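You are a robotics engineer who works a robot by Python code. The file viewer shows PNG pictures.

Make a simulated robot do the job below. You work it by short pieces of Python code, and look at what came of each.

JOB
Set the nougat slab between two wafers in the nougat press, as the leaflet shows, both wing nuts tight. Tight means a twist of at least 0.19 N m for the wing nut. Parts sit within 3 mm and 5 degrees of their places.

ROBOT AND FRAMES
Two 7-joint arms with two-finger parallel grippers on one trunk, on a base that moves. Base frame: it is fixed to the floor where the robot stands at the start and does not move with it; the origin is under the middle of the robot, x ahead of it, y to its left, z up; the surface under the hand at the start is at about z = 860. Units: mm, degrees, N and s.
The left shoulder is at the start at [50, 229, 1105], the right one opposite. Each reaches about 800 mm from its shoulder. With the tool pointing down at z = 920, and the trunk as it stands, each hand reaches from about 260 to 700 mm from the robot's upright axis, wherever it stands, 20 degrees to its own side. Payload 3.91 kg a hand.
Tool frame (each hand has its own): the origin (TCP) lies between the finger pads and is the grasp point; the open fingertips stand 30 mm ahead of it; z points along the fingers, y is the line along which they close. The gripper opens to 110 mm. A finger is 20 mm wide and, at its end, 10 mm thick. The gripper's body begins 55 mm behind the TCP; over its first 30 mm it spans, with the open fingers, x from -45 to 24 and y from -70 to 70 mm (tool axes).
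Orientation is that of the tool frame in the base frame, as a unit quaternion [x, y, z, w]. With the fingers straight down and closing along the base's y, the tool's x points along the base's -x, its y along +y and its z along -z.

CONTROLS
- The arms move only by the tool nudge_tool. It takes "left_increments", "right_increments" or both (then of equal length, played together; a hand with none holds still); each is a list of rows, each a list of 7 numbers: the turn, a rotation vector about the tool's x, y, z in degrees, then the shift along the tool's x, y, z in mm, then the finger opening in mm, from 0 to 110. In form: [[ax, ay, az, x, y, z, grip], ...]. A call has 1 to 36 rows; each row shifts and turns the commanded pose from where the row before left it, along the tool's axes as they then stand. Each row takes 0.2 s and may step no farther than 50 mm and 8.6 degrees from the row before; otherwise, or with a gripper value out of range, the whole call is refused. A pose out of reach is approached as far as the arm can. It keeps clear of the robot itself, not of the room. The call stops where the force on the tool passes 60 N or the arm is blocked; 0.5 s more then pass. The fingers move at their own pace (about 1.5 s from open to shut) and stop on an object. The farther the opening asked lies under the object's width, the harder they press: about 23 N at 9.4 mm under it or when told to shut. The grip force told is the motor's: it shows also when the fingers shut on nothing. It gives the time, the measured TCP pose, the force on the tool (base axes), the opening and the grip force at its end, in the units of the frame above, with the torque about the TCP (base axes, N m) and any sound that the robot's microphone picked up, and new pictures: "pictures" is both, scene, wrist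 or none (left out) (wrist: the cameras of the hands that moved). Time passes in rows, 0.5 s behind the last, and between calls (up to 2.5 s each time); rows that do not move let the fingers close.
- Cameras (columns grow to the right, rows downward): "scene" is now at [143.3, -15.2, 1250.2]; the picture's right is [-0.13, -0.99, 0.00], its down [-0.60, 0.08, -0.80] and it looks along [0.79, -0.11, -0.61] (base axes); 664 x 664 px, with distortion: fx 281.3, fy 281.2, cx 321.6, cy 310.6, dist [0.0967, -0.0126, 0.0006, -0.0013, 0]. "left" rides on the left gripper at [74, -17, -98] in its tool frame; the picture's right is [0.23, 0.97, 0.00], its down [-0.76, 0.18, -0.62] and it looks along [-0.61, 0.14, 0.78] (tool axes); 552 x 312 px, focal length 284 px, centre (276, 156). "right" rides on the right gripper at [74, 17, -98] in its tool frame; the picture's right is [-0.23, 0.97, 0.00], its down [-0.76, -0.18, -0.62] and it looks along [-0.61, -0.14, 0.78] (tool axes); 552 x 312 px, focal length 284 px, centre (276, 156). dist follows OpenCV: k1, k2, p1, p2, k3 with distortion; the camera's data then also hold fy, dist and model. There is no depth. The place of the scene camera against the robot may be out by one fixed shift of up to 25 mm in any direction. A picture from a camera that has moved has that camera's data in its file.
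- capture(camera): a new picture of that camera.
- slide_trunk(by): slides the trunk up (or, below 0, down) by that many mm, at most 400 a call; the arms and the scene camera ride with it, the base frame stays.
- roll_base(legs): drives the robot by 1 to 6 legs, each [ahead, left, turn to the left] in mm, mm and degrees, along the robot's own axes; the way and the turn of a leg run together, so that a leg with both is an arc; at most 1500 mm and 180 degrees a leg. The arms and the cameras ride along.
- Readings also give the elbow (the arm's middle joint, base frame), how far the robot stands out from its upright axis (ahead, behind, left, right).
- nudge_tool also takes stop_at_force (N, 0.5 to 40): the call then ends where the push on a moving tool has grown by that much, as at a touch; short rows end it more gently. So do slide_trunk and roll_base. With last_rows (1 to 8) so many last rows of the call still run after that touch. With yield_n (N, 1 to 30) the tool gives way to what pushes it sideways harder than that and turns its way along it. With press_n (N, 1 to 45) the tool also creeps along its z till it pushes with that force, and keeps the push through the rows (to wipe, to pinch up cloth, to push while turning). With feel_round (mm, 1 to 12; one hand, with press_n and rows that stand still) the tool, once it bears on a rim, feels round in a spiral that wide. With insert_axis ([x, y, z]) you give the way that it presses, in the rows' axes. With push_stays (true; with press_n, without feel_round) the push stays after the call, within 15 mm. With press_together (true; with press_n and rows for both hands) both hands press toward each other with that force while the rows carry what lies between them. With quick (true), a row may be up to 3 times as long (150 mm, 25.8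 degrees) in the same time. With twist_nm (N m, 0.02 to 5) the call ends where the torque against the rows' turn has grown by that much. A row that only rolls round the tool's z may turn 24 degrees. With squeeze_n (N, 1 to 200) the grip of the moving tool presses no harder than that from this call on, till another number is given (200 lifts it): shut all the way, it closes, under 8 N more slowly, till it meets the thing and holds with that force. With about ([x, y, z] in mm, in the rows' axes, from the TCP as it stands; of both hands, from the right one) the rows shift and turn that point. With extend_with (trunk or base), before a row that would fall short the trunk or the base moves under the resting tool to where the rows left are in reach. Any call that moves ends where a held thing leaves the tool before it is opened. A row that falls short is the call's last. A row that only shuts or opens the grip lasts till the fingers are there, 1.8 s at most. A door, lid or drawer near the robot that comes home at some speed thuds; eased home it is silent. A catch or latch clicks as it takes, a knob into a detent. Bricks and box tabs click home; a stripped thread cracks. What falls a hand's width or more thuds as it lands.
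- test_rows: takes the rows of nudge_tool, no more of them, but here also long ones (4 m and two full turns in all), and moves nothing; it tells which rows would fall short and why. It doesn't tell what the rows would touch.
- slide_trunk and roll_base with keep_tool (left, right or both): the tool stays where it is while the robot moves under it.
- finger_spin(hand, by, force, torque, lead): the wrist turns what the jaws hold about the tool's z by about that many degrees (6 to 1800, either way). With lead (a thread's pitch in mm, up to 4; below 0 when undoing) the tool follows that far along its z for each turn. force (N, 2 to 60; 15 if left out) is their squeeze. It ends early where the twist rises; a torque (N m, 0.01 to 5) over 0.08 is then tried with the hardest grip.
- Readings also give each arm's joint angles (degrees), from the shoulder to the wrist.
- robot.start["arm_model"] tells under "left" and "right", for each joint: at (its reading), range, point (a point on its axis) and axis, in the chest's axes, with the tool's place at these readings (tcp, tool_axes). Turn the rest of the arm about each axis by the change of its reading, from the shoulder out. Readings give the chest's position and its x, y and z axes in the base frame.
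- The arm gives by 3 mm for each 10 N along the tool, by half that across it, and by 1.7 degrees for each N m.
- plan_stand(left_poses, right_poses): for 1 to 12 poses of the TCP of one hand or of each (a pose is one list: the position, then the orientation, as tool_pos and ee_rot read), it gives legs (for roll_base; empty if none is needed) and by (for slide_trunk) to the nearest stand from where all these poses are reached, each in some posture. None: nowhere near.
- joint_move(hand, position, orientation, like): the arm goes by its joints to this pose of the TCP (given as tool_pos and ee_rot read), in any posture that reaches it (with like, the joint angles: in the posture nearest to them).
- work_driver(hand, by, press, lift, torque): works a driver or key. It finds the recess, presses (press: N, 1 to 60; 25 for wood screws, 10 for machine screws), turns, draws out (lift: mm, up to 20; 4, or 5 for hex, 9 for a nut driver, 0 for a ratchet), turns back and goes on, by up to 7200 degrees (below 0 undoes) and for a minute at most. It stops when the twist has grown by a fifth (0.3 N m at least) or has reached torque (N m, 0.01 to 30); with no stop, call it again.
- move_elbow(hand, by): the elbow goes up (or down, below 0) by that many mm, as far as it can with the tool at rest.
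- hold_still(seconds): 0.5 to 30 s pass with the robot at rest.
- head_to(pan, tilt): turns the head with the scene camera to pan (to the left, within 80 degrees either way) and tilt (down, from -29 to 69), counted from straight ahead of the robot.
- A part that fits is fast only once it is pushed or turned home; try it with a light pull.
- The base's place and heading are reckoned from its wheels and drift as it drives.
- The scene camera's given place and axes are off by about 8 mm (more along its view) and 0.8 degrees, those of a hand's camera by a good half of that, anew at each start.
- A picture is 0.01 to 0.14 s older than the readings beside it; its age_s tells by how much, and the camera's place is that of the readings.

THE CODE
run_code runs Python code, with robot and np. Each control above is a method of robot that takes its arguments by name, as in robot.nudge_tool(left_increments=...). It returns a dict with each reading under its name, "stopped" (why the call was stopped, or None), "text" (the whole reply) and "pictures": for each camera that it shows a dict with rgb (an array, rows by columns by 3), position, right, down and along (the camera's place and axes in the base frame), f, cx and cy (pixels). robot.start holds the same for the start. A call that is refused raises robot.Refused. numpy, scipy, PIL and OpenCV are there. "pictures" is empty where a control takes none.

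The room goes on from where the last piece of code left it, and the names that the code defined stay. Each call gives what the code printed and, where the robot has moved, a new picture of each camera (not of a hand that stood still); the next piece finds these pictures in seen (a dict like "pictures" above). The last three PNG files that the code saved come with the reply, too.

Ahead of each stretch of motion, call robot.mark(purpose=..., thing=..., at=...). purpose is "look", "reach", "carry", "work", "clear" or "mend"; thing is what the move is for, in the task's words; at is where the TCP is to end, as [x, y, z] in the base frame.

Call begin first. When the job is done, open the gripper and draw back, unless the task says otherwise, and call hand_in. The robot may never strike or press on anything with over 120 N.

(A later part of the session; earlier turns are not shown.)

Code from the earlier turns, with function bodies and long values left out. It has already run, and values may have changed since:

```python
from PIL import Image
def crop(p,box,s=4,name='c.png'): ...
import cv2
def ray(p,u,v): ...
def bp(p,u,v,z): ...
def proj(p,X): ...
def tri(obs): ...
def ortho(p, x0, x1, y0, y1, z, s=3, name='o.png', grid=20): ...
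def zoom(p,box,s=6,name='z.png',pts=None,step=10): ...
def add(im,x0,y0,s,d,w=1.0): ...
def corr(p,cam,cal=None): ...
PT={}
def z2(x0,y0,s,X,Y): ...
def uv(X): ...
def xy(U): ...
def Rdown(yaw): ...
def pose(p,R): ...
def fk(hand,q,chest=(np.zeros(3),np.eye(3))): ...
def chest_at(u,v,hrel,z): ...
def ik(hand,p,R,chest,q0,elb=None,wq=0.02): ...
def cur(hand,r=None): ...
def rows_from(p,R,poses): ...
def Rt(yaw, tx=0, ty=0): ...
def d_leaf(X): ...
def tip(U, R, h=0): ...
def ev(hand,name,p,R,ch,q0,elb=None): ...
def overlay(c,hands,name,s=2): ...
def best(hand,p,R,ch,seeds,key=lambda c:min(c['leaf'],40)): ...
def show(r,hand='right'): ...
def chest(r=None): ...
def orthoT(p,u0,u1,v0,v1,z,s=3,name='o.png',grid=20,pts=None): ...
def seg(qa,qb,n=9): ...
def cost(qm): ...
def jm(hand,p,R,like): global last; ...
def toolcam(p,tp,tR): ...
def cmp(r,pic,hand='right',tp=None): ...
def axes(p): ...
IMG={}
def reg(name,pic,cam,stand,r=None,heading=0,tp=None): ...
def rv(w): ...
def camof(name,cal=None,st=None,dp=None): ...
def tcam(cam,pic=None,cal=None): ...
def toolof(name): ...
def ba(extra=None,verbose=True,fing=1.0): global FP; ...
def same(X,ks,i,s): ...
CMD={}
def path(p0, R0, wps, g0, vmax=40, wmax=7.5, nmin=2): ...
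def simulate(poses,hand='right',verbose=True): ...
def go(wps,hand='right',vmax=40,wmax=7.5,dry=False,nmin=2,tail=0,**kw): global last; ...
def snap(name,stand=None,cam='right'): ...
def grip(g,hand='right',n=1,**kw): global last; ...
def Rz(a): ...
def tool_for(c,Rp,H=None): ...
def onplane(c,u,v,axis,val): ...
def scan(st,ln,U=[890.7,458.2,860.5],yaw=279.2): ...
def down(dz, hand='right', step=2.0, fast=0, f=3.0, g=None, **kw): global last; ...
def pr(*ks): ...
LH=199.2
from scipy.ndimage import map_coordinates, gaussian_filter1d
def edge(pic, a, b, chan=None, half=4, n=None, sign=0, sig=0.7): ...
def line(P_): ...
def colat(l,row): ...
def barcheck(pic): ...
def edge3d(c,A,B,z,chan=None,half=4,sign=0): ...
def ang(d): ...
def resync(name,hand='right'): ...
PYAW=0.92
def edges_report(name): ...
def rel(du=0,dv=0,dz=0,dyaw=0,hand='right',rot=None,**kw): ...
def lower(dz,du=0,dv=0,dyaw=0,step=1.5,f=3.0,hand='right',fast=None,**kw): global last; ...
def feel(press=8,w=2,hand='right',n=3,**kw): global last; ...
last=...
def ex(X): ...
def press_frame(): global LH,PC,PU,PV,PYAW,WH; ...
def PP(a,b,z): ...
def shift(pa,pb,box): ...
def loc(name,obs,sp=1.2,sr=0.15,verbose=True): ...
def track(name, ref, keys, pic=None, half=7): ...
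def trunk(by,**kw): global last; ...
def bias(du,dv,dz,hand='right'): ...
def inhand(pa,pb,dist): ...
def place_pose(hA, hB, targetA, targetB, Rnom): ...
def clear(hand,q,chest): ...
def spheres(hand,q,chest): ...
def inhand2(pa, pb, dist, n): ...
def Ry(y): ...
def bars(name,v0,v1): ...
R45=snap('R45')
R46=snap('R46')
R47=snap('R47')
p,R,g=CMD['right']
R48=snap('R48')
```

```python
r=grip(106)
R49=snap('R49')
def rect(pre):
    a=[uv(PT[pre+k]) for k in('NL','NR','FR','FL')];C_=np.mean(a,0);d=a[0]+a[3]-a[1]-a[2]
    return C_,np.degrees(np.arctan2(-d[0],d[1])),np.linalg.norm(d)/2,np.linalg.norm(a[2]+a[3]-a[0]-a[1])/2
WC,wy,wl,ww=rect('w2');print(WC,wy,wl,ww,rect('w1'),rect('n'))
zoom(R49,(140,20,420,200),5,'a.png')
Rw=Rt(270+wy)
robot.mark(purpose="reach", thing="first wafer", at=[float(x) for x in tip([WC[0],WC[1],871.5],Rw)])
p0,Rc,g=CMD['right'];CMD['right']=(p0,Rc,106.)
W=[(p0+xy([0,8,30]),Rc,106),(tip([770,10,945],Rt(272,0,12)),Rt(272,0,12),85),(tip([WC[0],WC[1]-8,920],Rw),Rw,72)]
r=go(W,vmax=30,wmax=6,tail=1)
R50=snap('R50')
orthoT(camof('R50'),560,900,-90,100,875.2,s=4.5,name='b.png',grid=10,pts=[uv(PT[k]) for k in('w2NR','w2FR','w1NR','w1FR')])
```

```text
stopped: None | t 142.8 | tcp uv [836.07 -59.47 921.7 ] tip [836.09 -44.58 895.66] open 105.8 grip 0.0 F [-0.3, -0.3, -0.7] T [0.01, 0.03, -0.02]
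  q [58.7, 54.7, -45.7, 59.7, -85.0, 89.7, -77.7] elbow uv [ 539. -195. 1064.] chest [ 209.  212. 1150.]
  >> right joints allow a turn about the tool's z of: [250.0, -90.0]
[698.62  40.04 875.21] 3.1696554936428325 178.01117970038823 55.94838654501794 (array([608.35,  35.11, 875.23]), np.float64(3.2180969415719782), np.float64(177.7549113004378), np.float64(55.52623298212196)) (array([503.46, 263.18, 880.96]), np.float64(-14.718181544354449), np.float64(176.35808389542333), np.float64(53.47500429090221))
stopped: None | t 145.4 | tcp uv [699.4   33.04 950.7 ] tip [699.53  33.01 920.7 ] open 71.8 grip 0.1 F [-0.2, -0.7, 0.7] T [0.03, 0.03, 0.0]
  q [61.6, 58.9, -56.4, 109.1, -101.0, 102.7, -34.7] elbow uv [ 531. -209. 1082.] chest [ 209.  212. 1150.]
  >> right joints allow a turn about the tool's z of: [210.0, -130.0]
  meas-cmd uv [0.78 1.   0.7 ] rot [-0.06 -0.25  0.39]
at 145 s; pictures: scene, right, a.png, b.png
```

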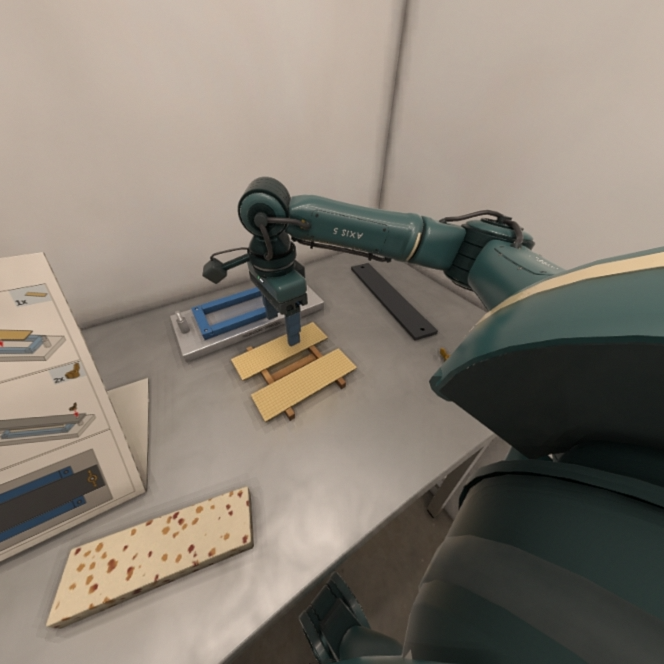

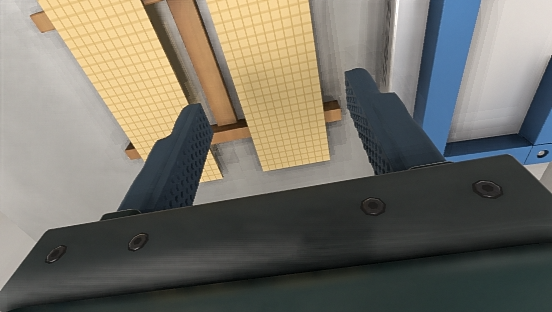

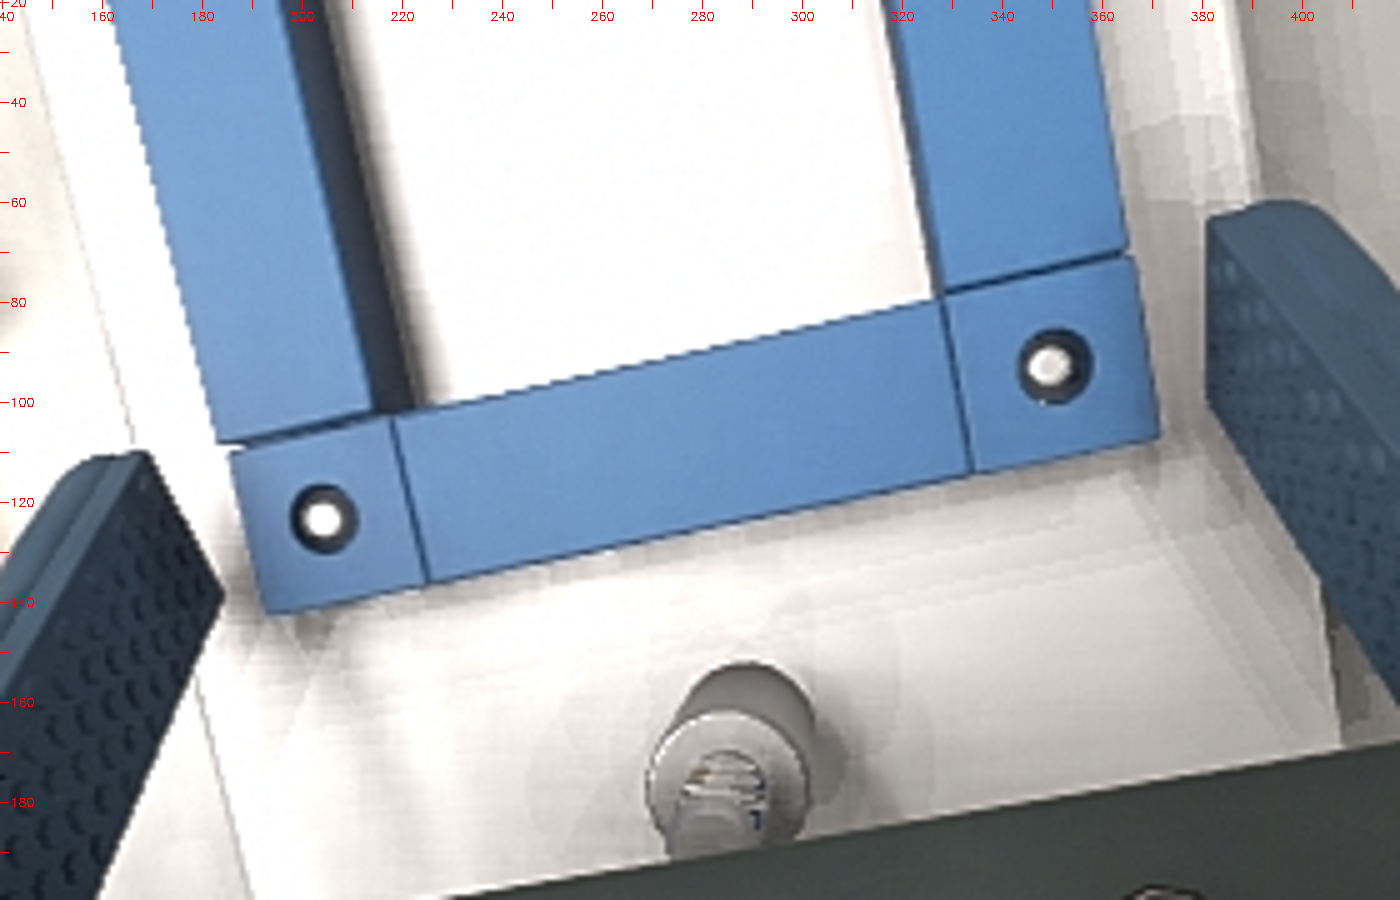

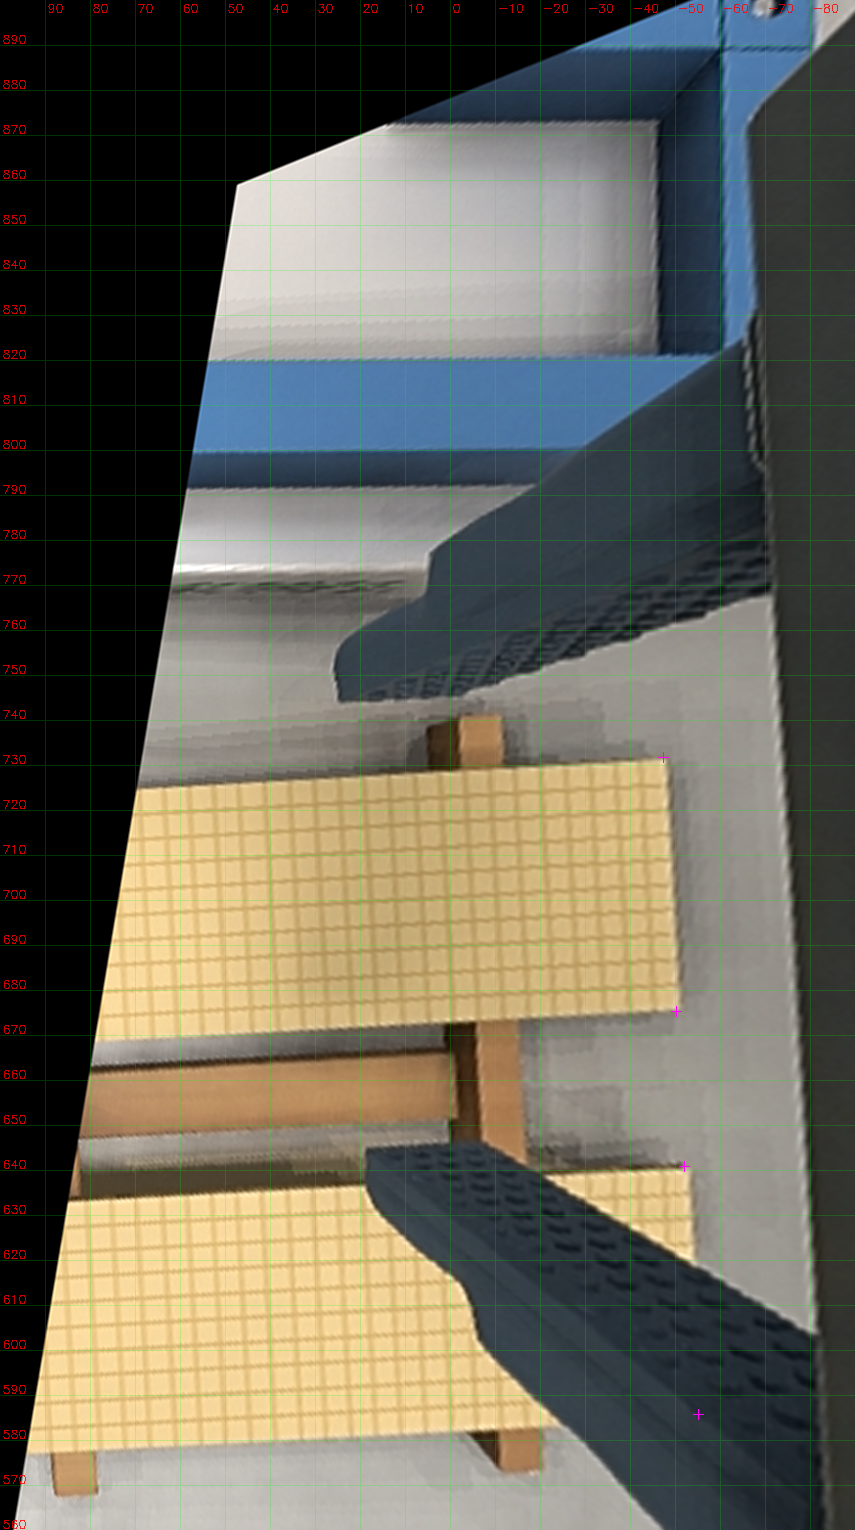

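```python
pr_=snap('R51');ps=robot.capture(camera='scene')['pictures']['scene'];pl=robot.capture(camera='left')['pictures']['left']
Image.fromarray(pr_['rgb']).resize((1104,624),Image.BICUBIC).save('a.png')
Image.fromarray(ps['rgb']).resize((1328,1328),Image.BICUBIC).save('b.png')
Image.fromarray(pl['rgb']).resize((1104,624),Image.BICUBIC).save('c.png')
print(last['text'])
```

```text
time: 145.4
left_tool_pos: [645.0, 269.4, 1213.5]
left_ee_rot: [-0.051, 0.999, -0.001, -0.001]
left_wrist_force: [0.2, -0.3, 0.2]
left_torque: [0.0, -0.03, -0.01]
left_opening: 110.1
left_finger_force: 0.1
left_joint angles: [119.4, 19.4, -82.6, 84.8, -62.6, 108.3, -108.1]
left_elbow: [514.6, 520.1, 1299.9]
right_tool_pos: [696.6, -70.7, 950.7]
right_ee_rot: [0.737, 0.676, 0.001, 0.002]
right_wrist_force: [-0.2, -0.7, 0.7]
right_torque: [0.03, 0.03, 0.0]
right_opening: 71.8
right_finger_force: 0.1
right_joint angles: [61.6, 58.9, -56.4, 109.1, -101.0, 102.7, -34.7]
right_elbow: [494.0, -285.3, 1082.0]
right joints allow a turn about the tool's z of: [210.0, -130.0]
trunk travel left (down, up): [-371.0, 132.0]
robot x, y, heading: [239.0, 175.7, 5.9]
stands out: [491.0, 295.0, 376.0, 558.0]
chest position: [237.9, 178.5, 1150.5]
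chest axes: [[0.9951, 0.0986, 0.0], [-0.0986, 0.9951, 0.0], [0.0, 0.0, 1.0]]
head pan, tilt: [-44.9, 39.9]
at 145 s; pictures: a.png, b.png, c.png
```

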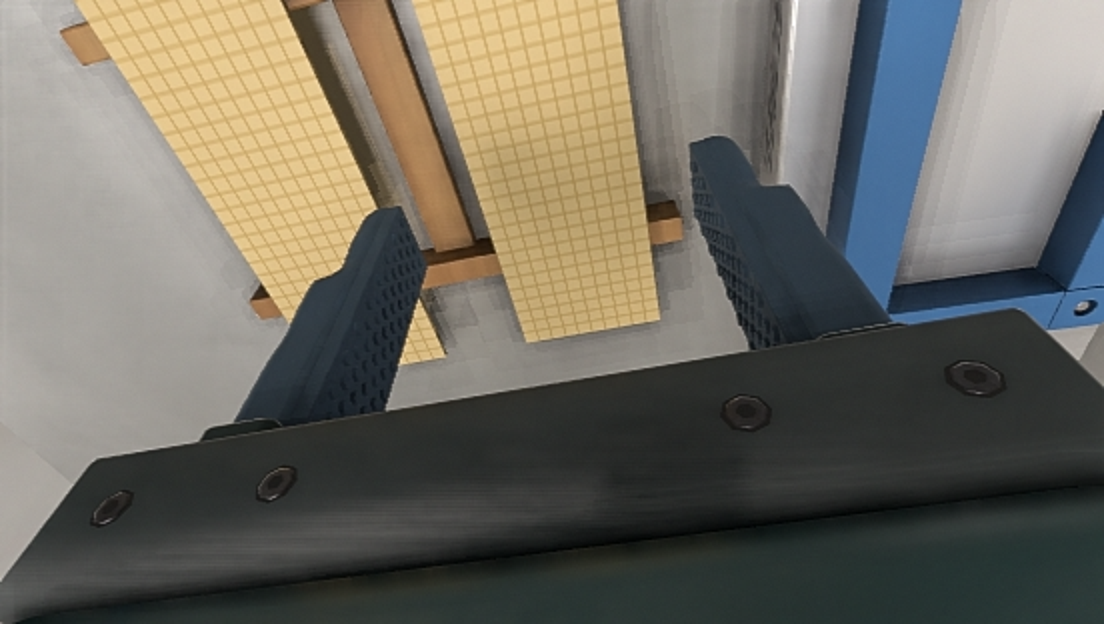

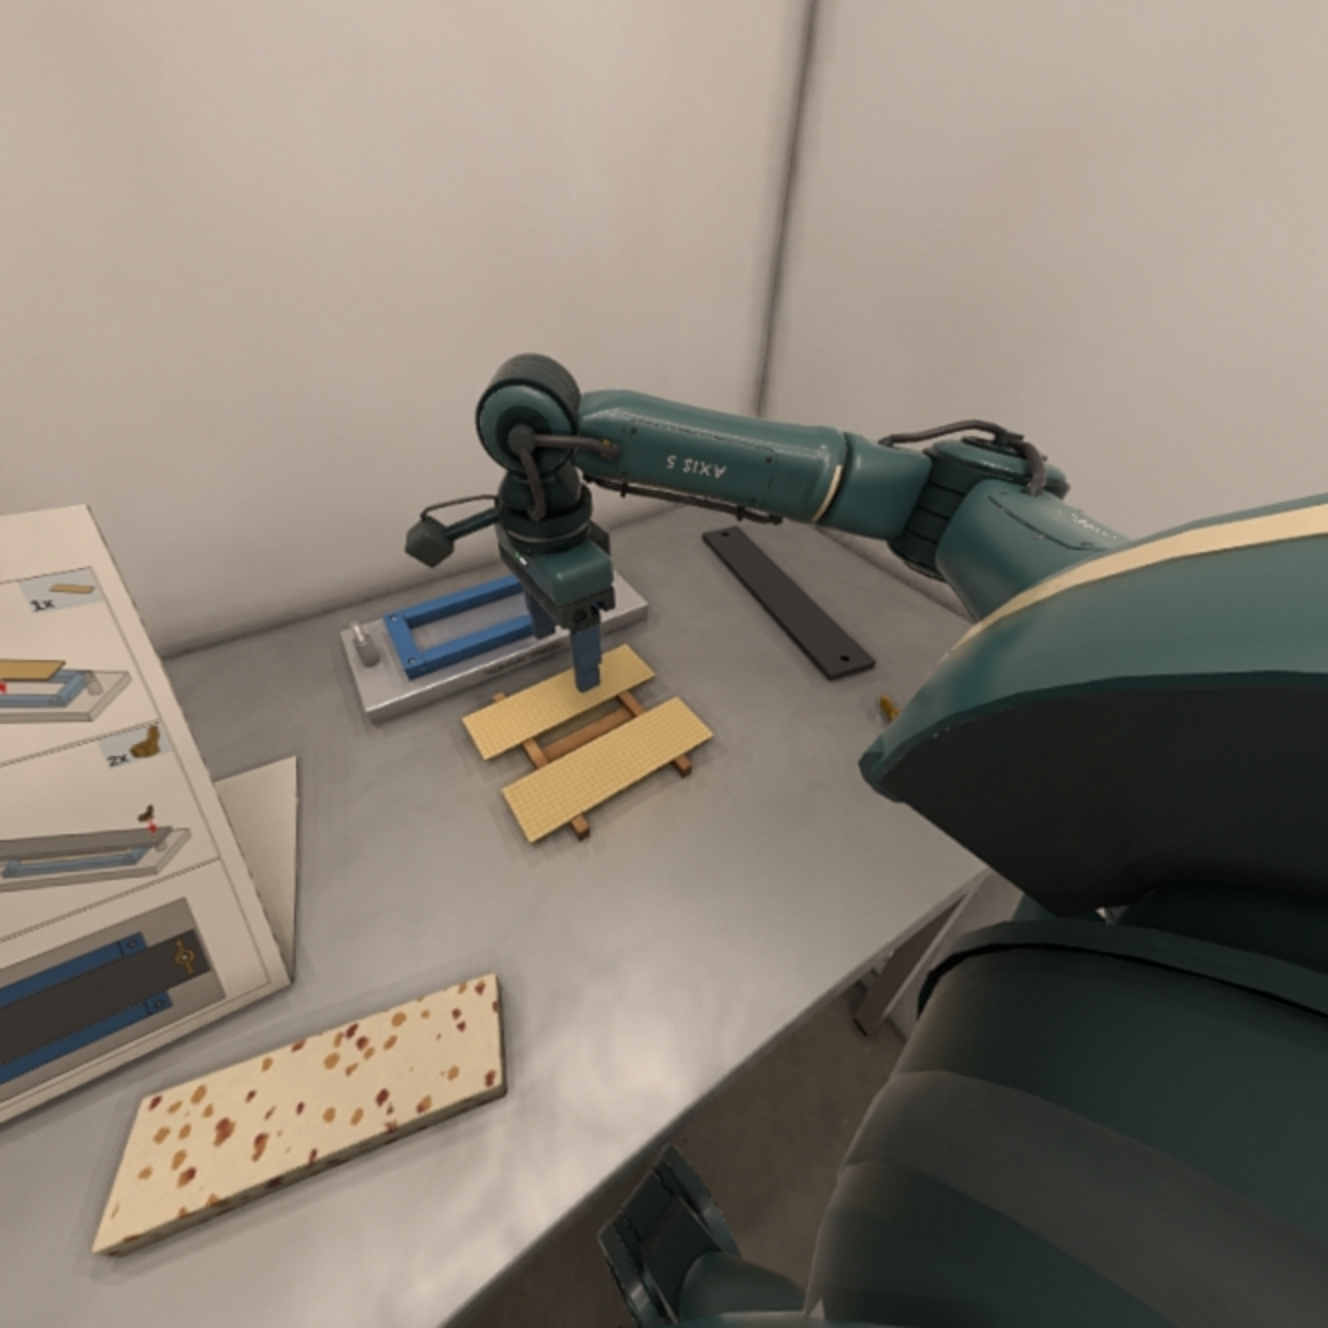

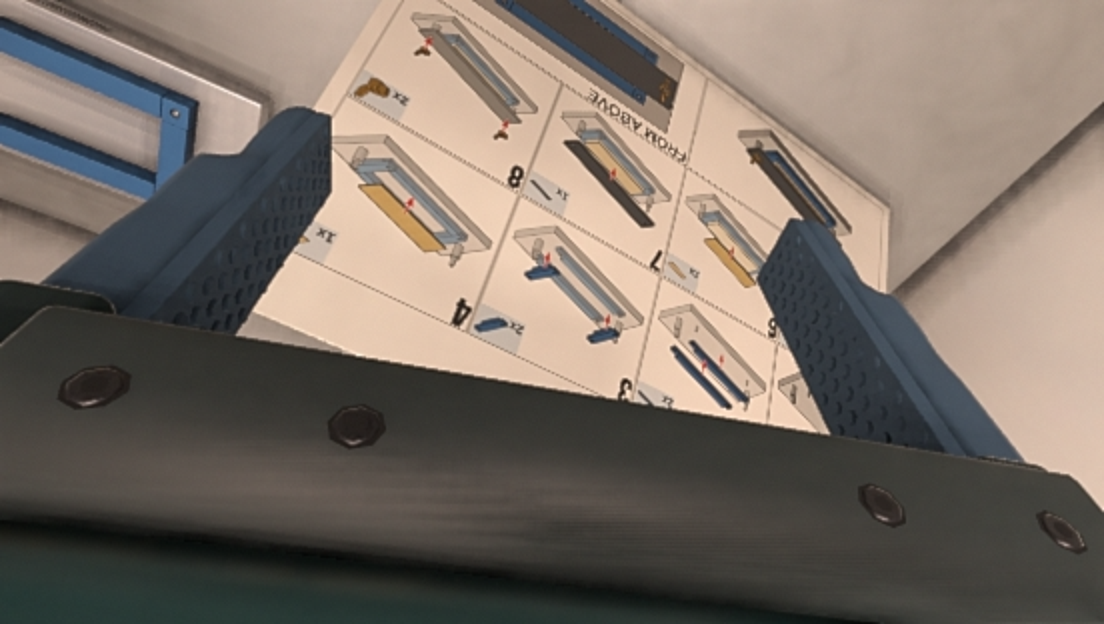

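```python
c=camof('R51');p,R=toolof('R51');print('tip',uv(p+R.apply([0,0,30])))
a={k:uv(PT['w2'+k]) for k in('NL','NR','FR','FL')};print(a)
for n_,A,B in[('near',a['NR']*0.95+a['NL']*0.05,a['NR']*0.35+a['NL']*0.65),('far',a['FR']*0.95+a['FL']*0.05,a['FR']*0.35+a['FL']*0.65),('right',a['NR']*0.9+a['FR']*0.1,a['NR']*0.1+a['FR']*0.9)]:
    m,d=edge3d(c,A,B,875.2);print(n_,m,d,ang(d))
```

```text
tip [698.98  32.79 920.51]
{'NL': array([666.03, 127.24, 875.14]), 'NR': array([675.35, -50.33, 875.13]), 'FR': array([731.74, -47.33, 875.31]), 'FL': array([721.37, 130.57, 875.25])}
near [671.98  17.65] [-0.05  1.  ] 3.1421633884308164
far [727.32  23.62] [-0.06  1.  ] 3.23509243320089
right [703.58 -49.41] [1.   0.06] -86.76539157057945
at 145 s; pictures: none, as the robot has not moved
```

```python
print(uv(CMD['right'][0]))
Rw=Rt(273.2)
T=tip([698.5,39.2,876.0],Rw)
robot.mark(purpose='reach',thing='first wafer',at=(T-[0,0,5.5]).tolist())
go([(T,Rw,68)],vmax=14)
lower(5.3,step=1.8,f=3)
pic=snap('R52');Image.fromarray(pic['rgb']).resize((1104,624),Image.BICUBIC).save('a.png')
```

```text
[698.62  32.04 950.  ]
stopped: None | t 146.9 | tcp uv [699.97  38.69 906.  ] tip [699.98  38.6  876.  ] open 68.9 grip 0.0 F [0.2, -0.1, -1.2] T [-0.01, 0.03, -0.02]
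  q [57.3, 57.7, -58.9, 108.0, -105.3, 97.5, -34.8] elbow uv [ 530. -205. 1063.] chest [ 209.  212. 1150.]
  >> right joints allow a turn about the tool's z of: [210.0, -140.0]
  meas-cmd uv [ 1.47 -0.51  0.  ] rot [-0.16 -0.02  0.52]
stopped: None | t 147.9 | tcp uv [699.27  40.   901.4 ] tip [699.32  39.96 871.4 ] open 68.9 grip 0.0 F [0.1, -0.4, -0.2] T [0.0, -0.03, -0.02]
  q [56.8, 57.7, -59.2, 107.8, -105.8, 96.9, -34.9] elbow uv [ 526. -205. 1061.] chest [ 209.  212. 1150.]
  >> right joints allow a turn about the tool's z of: [210.0, -140.0]
at 148 s; pictures: scene, right, a.png
```

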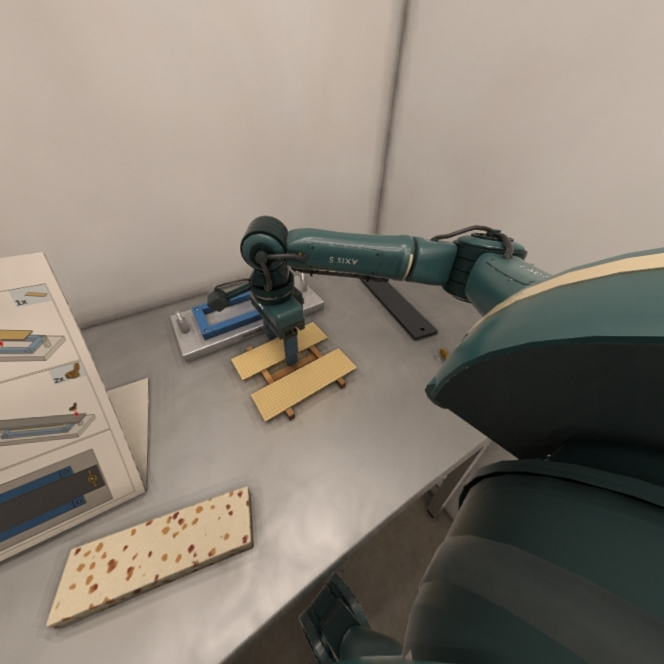

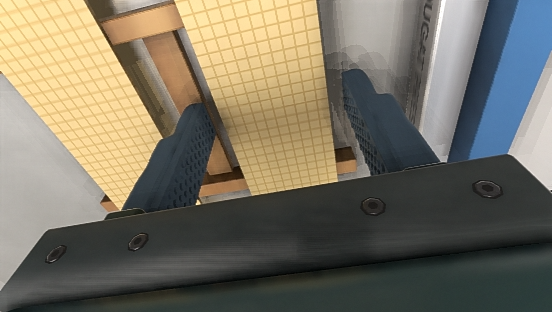

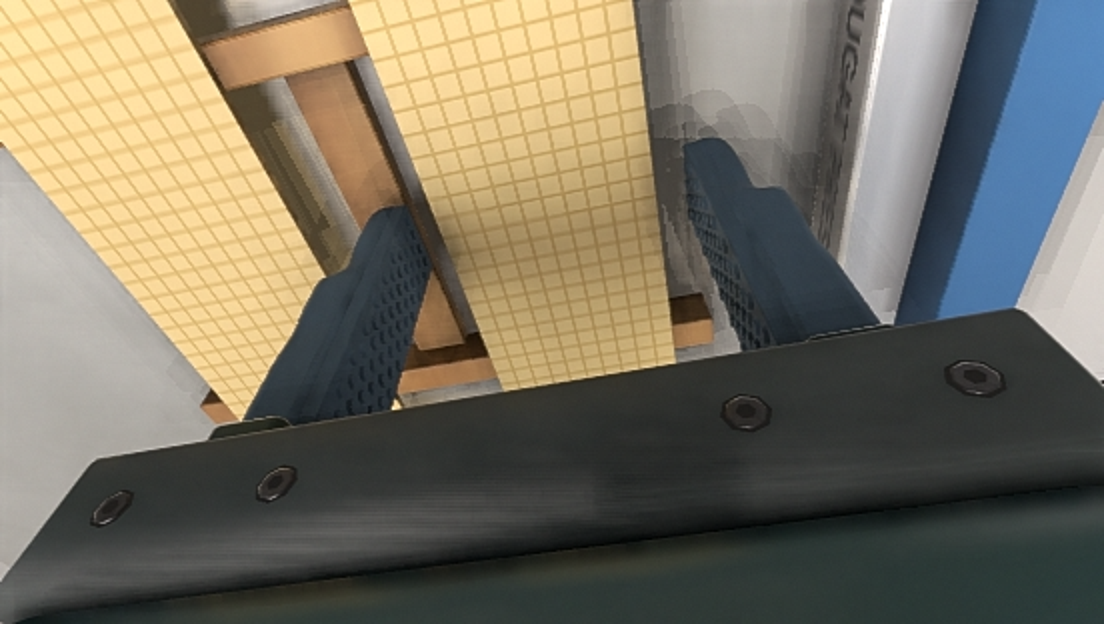

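```python
tc=tcam('right')
def wafer_tool(pic,zt=26.0,x0=-35,x1=35,hw=28,half=7,yo=0):
    q=dict(tc);q['rgb']=pic['rgb'];out=[]
    for s in(-1,1):
        a,b=proj(q,[[x0,yo+s*hw,zt],[x1,yo+s*hw,zt]]);E=edge(q,a,b,[1,0.5,-1],half)
        U=np.array([onplane(q,*e,2,zt) for e in E])[:,:2];m,d=line(U);d=d*np.sign(d[0]);out.append((m[1]-m[0]*d[1]/d[0],np.degrees(np.arctan2(d[1],d[0]))))
    return np.array(out)
for zt in(24,25,26,27,28): 
    o=wafer_tool(IMG['R52']['pic'],zt);print(zt,o.round(2).tolist(),'w',o[1,0]-o[0,0])
print(uv(cur('right')[0]))
```

```text
24 [[-27.41, 0.46], [27.24, 0.34]] w 54.648552665780194
25 [[-27.76, 0.46], [27.32, 0.37]] w 55.07572267313279
26 [[-28.1, 0.45], [27.41, 0.36]] w 55.5064750726942
27 [[-28.44, 0.44], [27.49, 0.37]] w 55.9367956099156
28 [[-28.8, 0.46], [27.58, 0.37]] w 56.379185423236706
[699.27  40.   901.4 ]
at 148 s; pictures: none, as the robot has not moved
```

```python
p,R,g=CMD['right']
r=robot.nudge_tool(right_increments=[[0,0,0,0,0,1.2,64],[0,0,0,0,0,0,0],[0,0,0,0,0,0,0]],squeeze_n=3);last=r;show(r);CMD['right']=(p+R.apply([0,0,1.2]),R,0.0)
print(r['text'])
pic=snap('R53');Image.fromarray(pic['rgb']).resize((1104,624),Image.BICUBIC).save('a.png')
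for zt in(24,25,26,27): 
    o=wafer_tool(pic,zt);print(zt,o.round(2).tolist(),'w',o[1,0]-o[0,0])
```

```text
stopped: None | t 149.6 | tcp uv [698.74  40.12 899.8 ] tip [698.79  40.08 869.8 ] open 54.7 grip 4.6 F [-0.7, -0.2, 0.1] T [-0.07, 0.0, -0.02]
  q [56.6, 57.7, -59.3, 107.9, -106.0, 96.7, -34.8] elbow uv [ 525. -204. 1061.] chest [ 209.  212. 1150.]
  >> right joints allow a turn about the tool's z of: [210.0, -140.0]
time: 149.6
left_tool_pos: [645.0, 269.3, 1213.5]
left_ee_rot: [-0.051, 0.999, -0.001, -0.001]
left_wrist_force: [-0.4, 0.3, 0.5]
left_mean force: [-0.15, -0.02, 0.03]
left_torque: [0.03, 0.02, -0.02]
left_opening: 110.1
left_finger_force: 0.0
left_joint angles: [119.4, 19.4, -82.6, 84.8, -62.6, 108.3, -108.1]
left_elbow: [514.6, 520.1, 1299.9]
right_tool_pos: [697.0, -63.6, 899.8]
right_ee_rot: [0.736, 0.677, 0.0, 0.001]
right_wrist_force: [-0.7, -0.2, 0.1]
right_mean force: [0.51, -0.19, 0.01]
right_torque: [-0.07, 0.0, -0.02]
right_opening: 54.7
right_finger_force: 4.6
right_joint angles: [56.6, 57.7, -59.3, 107.9, -106.0, 96.7, -34.8]
right_elbow: [488.6, -279.2, 1061.1]
right joints allow a turn about the tool's z of: [210.0, -140.0]
trunk travel left (down, up): [-371.0, 132.0]
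robot x, y, heading: [239.0, 175.7, 5.9]
stands out: [492.0, 295.0, 376.0, 553.0]
chest position: [237.9, 178.5, 1150.5]
chest axes: [[0.9951, 0.0986, 0.0], [-0.0986, 0.9951, 0.0], [0.0, 0.0, 1.0]]
head pan, tilt: [-44.9, 40.0]
24 [[-27.6, 0.39], [27.87, 0.28]] w 55.46695784410282
25 [[-27.95, 0.37], [27.96, 0.27]] w 55.909792789130826
26 [[-28.29, 0.39], [28.05, 0.28]] w 56.341839107968696
27 [[-28.64, 0.39], [28.14, 0.29]] w 56.781501748476046
at 150 s; pictures: scene, right, a.png
```

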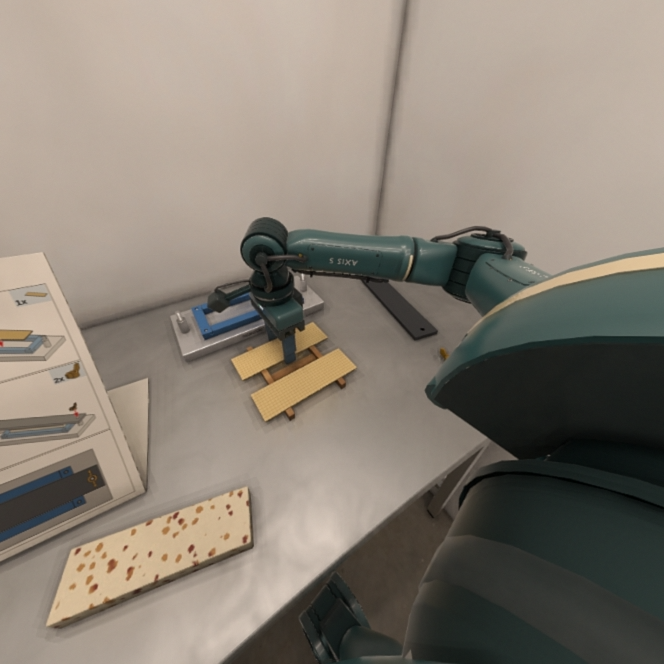

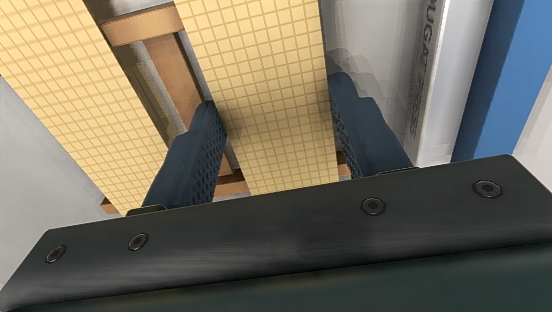

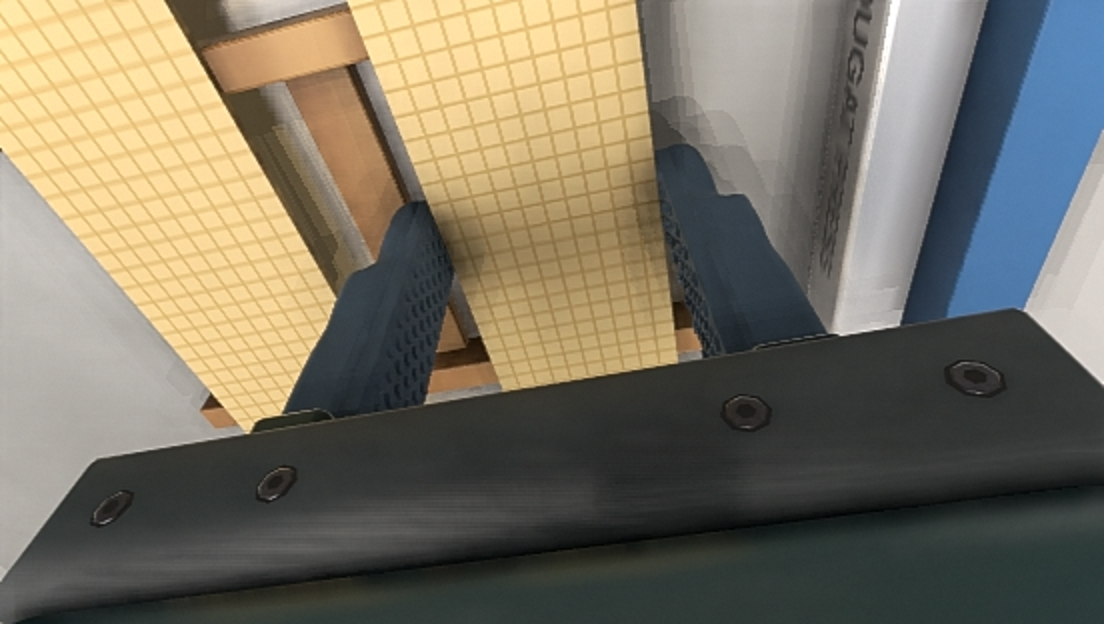

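```python
def toolortho(pic,zt,x0,x1,y0,y1,s=8,yaw=0):
    q=dict(tc);xs=np.arange(x0,x1,1/s);ys=np.arange(y0,y1,1/s);X,Y=np.meshgrid(xs,ys,indexing='ij')
    a=np.radians(yaw);P_=np.stack([X*np.cos(a)-Y*np.sin(a),X*np.sin(a)+Y*np.cos(a),np.full_like(X,zt)],-1).reshape(-1,3)
    U=proj(q,P_).reshape(*X.shape,2).astype(np.float32)
    return cv2.remap(pic['rgb'],U[...,0],U[...,1],cv2.INTER_CUBIC),xs,ys
from scipy.signal import find_peaks
def gridlines(pic,zt,x0,x1,yo=0,yaw=0.35):
    im,xs,ys=toolortho(pic,zt,x0,x1,yo-20,yo+20,yaw=yaw);g=im[...,2].astype(float).mean(1);g=gaussian_filter1d(g,2)-gaussian_filter1d(g,25)
    pk,_=find_peaks(-g,prominence=2,distance=25);return xs[pk]
p51,R51_=toolof('R51');z51=p51[2]-875.2
print(z51,gridlines(IMG['R51']['pic'],z51,-78,35).round(2))
q=dict(tc);q['rgb']=IMG['R51']['pic']['rgb']
a,b=proj(q,[[-82,-22,z51],[-82,22,z51]]);E=edge(q,a,b,[1,0.5,-1],4);U=np.array([onplane(q,*e,2,z51) for e in E])[:,:2];m,d=line(U);print('right end',m,d)
print(wafer_tool(IMG['R51']['pic'],z51,-70,20))
print(gridlines(IMG['R53']['pic'],25,-50,42).round(2))
print(uv(p51),uv(cur('right')[0]))
```

```text
75.30544772277665 [-76.5  -71.   -65.5  -59.88 -54.38 -48.62 -43.   -37.5  -32.   -26.38 -20.62 -15.12  -9.5   -4.     1.5    7.    12.88  18.38  23.88  29.38]
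right end [-82.22   1.72] [-0.  1.]
[[-28.08   0.43]
 [ 27.56   0.35]]
[-45.62 -40.12 -34.5  -28.75 -23.12 -17.5  -12.    -6.5   -0.88   4.88  10.5   16.    21.62  27.25  32.88  38.5 ]
[698.83  32.83 950.51] [698.74  40.12 899.8 ]
at 150 s; pictures: none, as the robot has not moved
```

```python
def heldpose(cx,cy,zt,yawd,ztop,a=0,b=0,L=89):
    s,c_=np.sin(np.radians(yawd)),np.cos(np.radians(yawd))
    hA=np.array([cx-L*c_,cy-L*s,zt]);hB=np.array([cx+L*c_,cy+L*s,zt])
    return place_pose(hA,hB,xy(PP(a,b-L,ztop)),xy(PP(a,b+L,ztop)),Rt(270))
pW,RW=heldpose(-0.6,0,25,0.33,904.0)
print(uv(pW),np.degrees((RW*Rt(270).inv()).as_rotvec()))
p,R,g=CMD['right']
robot.mark(purpose='carry',thing='first wafer',at=pW.tolist())
wps=[(p+[0,0,8],R,0),(p+xy([6,0.5,40]),R,0),(p+xy([45,4,68]),R,0),(pW+xy([-20,0,45]),RW,0),(pW+[0,0,42],RW,0)]
go(wps,vmax=22,tail=1)
pic=snap('R54');Image.fromarray(pic['rgb']).resize((1104,624),Image.BICUBIC).save('a.png')
print(wafer_tool(pic,25),gridlines(pic,25,-50,42).round(2))
```

```text
[835.02  52.22 929.  ] [0.   0.   0.86]
stopped: None | t 152.1 | tcp uv [836.03  53.16 970.7 ] tip [835.78  53.05 940.7 ] open 54.7 grip 4.1 F [-0.4, -1.5, 0.9] T [0.02, 0.0, 0.0]
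  q [77.0, 39.6, -63.9, 68.3, -106.0, 102.8, -52.1] elbow uv [ 597. -115. 1102.] chest [ 209.  212. 1149.]
  >> right joints allow a turn about the tool's z of: [230.0, -120.0]
  meas-cmd uv [ 1.01  0.93 -0.3 ] rot [-0.2   0.47  0.1 ]
[[-27.95   0.32]
 [ 27.95   0.32]] [-45.62 -40.12 -34.5  -28.75 -23.12 -17.5  -12.    -6.5   -0.88   4.88  10.5   16.12  21.62  27.25  33.    38.5 ]
at 152 s; pictures: scene, right, a.png
```

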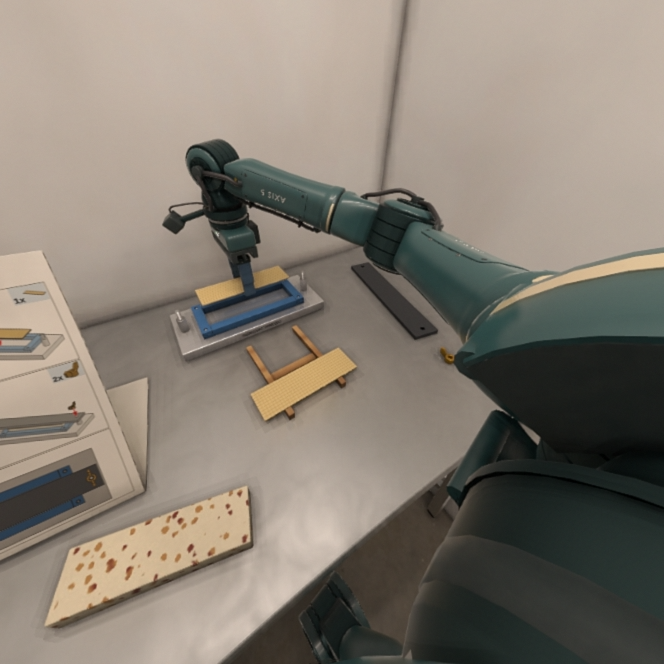

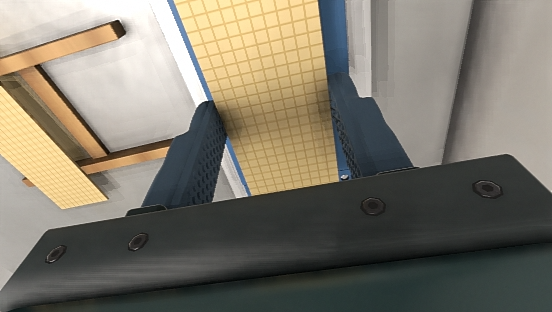

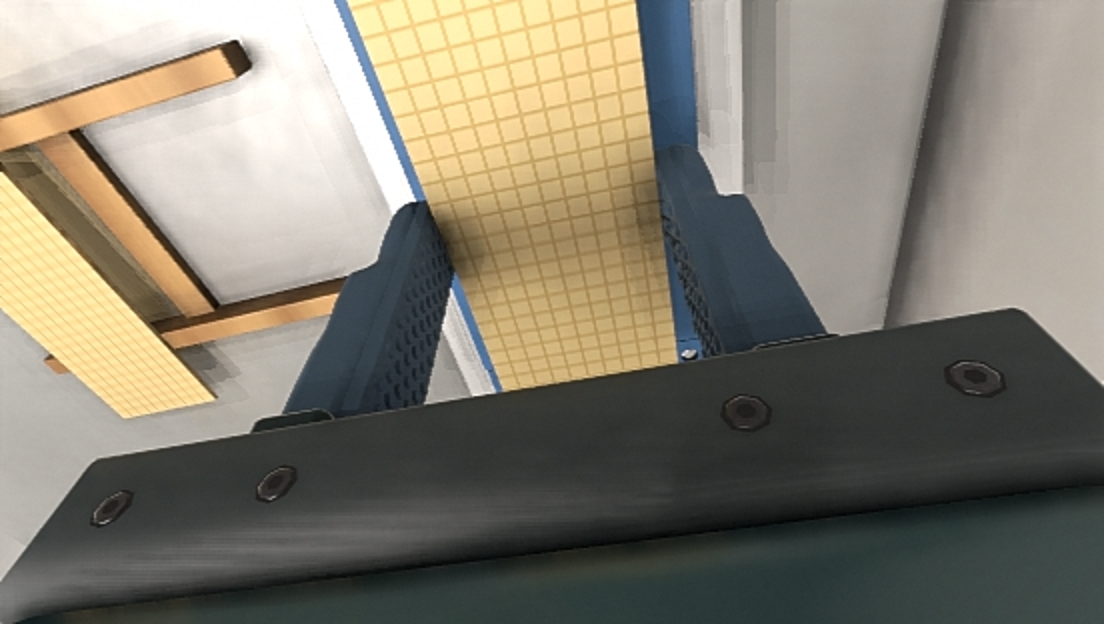

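```python
print({k:uv(v).round(1).tolist() for k,v in PT.items() if k.startswith(('pin','h','p','w1','st'))})
c=camof('R54')
pts=[PP(WH/2,-LH/2,898.4),PP(WH/2,-LH/2,896.2),PP(WH/2-9,-LH/2+9,898.4),PP(WH/2+9,-LH/2+9,898.4)]
U=proj(c,[xy(a) for a in pts]);print(U)
zoom(IMG['R54']['pic'],(320,150,370,190),20,'a.png',pts=U)
zoom(IMG['R54']['pic'],(0,130,140,220),8,'b.png',pts=proj(c,[PT['w1NR'],PT['w1FR']]))
for nm,a,v0,v1 in(('near out',-WH/2-8.85,-15,35),('far out',WH/2+8.85,-5,35)):
    m,d=edge3d(c,PP(a,v0,898.3),PP(a,v1,898.3),898.3,[1,0,0],half=4);print(nm,'off',round((np.append(m,0)-PC)@PU-a,2),'ang',round(ang(d)-PYAW,2))
```

```text
{'pNL': [770.3, 200.6, 882.1], 'pNR': [770.2, -98.7, 882.2], 'stL': [833.8, 184.3, 931.1], 'stR': [836.2, -81.0, 931.1], 'w1FL': [631.1, 125.7, 875.2], 'w1FR': [641.0, -52.1, 875.2], 'w1NL': [575.6, 122.0, 875.2], 'w1NR': [585.7, -55.2, 875.3], 'pFL': [898.1, 202.9, 882.2], 'pFR': [900.1, -97.8, 882.2], 'pinFLb': [872.2, 151.2, 882.2], 'pinFLt': [872.2, 151.2, 896.0], 'pinFRb': [874.0, -47.3, 882.3], 'pinFRt': [874.0, -47.3, 896.0], 'pinNLb': [796.0, 150.5, 882.2], 'pinNLt': [796.0, 150.5, 896.0], 'pinNRb': [797.9, -48.0, 882.3], 'pinNRt': [797.9, -48.0, 896.0], 'postLt': [833.8, 184.3, 910.2], 'postLb': [833.8, 184.3, 882.2], 'postRt': [836.2, -81.0, 910.2], 'postRb': [836.2, -81.0, 882.3]}
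[[343.93 176.89]
 [343.45 175.1 ]
 [332.11 170.77]
 [354.37 167.25]]
near out off -0.4 ang -0.18
far out off 0.44 ang -0.18
at 152 s; pictures: a.png, b.png
```

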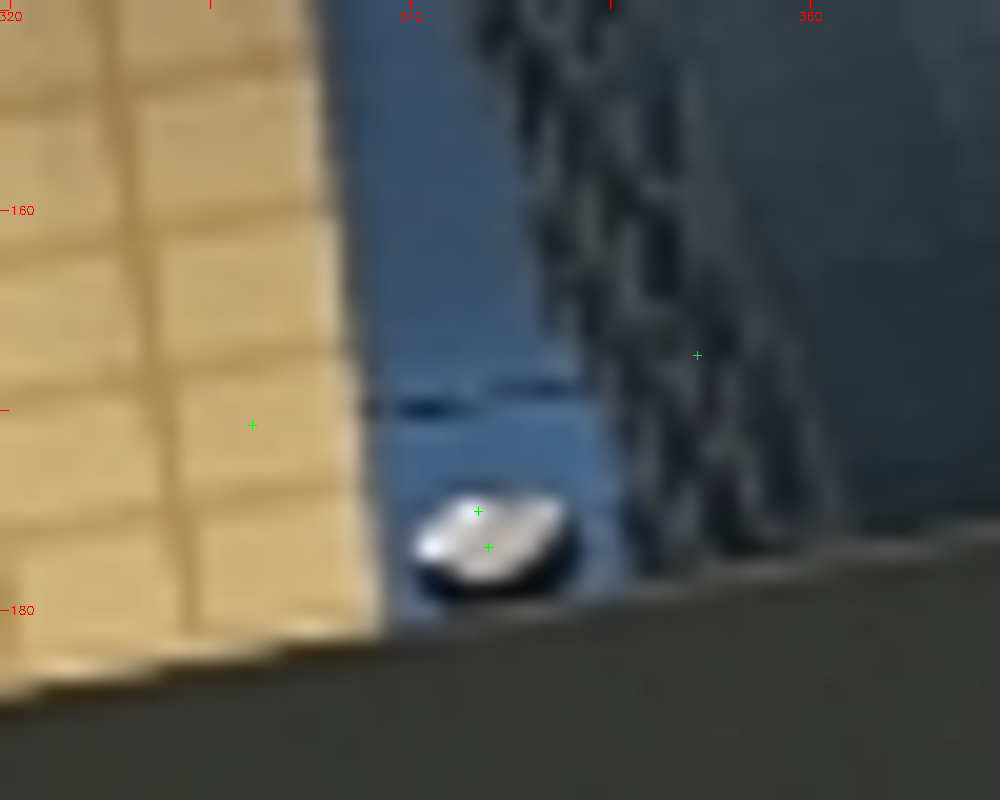

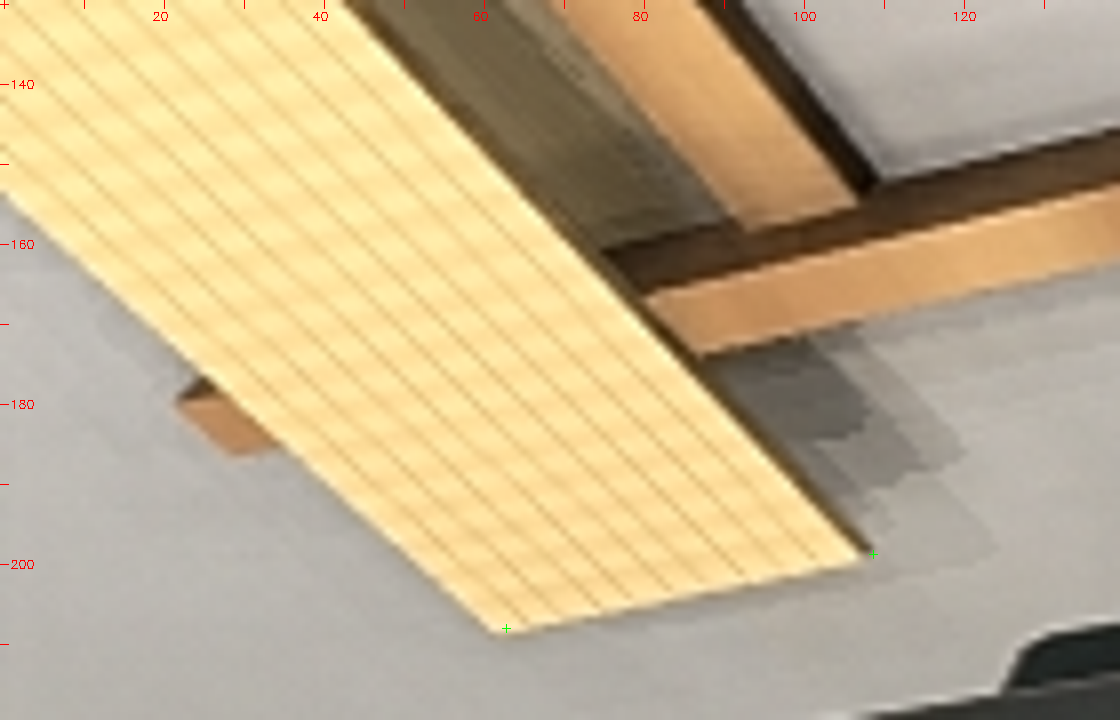

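```python
go([(pW+[0,0,8],RW,0)],vmax=12)
lower(6.3,step=2.1,f=3)
pic=snap('R55');Image.fromarray(pic['rgb']).resize((1104,624),Image.BICUBIC).save('a.png')
print(wafer_tool(pic,25))
def frame_tool(pic,zf,x0=12,x1=40,x2=-50,x3=-25):
    q=dict(tc);q['rgb']=pic['rgb'];out=[]
    for y,segs in((-(WH/2+9),[(x0,x1),(x2,x3)]),(WH/2+9,[(x0,x1)])):
        U=[]
        for xa,xb in segs:
            a,b=proj(q,[[xa,y,zf],[xb,y,zf]]);E=edge(q,a,b,[1,0,0],6);U+=[onplane(q,*e,2,zf)[:2] for e in E]
        m,d=line(U);d=d*np.sign(d[0]);out.append((m[1]-m[0]*d[1]/d[0],np.degrees(np.arctan2(d[1],d[0])),m[0],m[1]))
    return np.array(out)
zf=cur('right')[0][2]-898.4;print(zf,frame_tool(pic,zf))
```

```text
stopped: None | t 153.4 | tcp uv [836.67  53.56 936.7 ] tip [836.47  53.5  906.7 ] open 54.7 grip 4.5 F [-0.3, -0.9, -0.2] T [-0.01, -0.01, -0.02]
  q [73.8, 39.7, -64.8, 68.4, -107.0, 99.0, -52.4] elbow uv [ 594. -116. 1088.] chest [ 209.  212. 1149.]
  >> right joints allow a turn about the tool's z of: [230.0, -120.0]
  meas-cmd uv [ 1.66  1.33 -0.3 ] rot [-0.11  0.4   0.1 ]
stopped: None | t 154.3 | tcp uv [836.15  51.66 930.7 ] tip [835.99  51.56 900.7 ] open 54.7 grip 4.9 F [0.1, 0.0, -0.1] T [-0.04, 0.01, 0.03]
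  q [73.2, 39.8, -65.0, 68.4, -107.2, 98.4, -52.3] elbow uv [ 593. -117. 1082.] chest [ 209.  212. 1149.]
  >> right joints allow a turn about the tool's z of: [230.0, -120.0]
[[-27.98   0.36]
 [ 28.     0.27]]
32.30000000000007 [[-47.26  -0.28  21.06 -47.37]
 [ 46.73   0.09  25.96  46.77]]
at 154 s; pictures: scene, right, a.png
```

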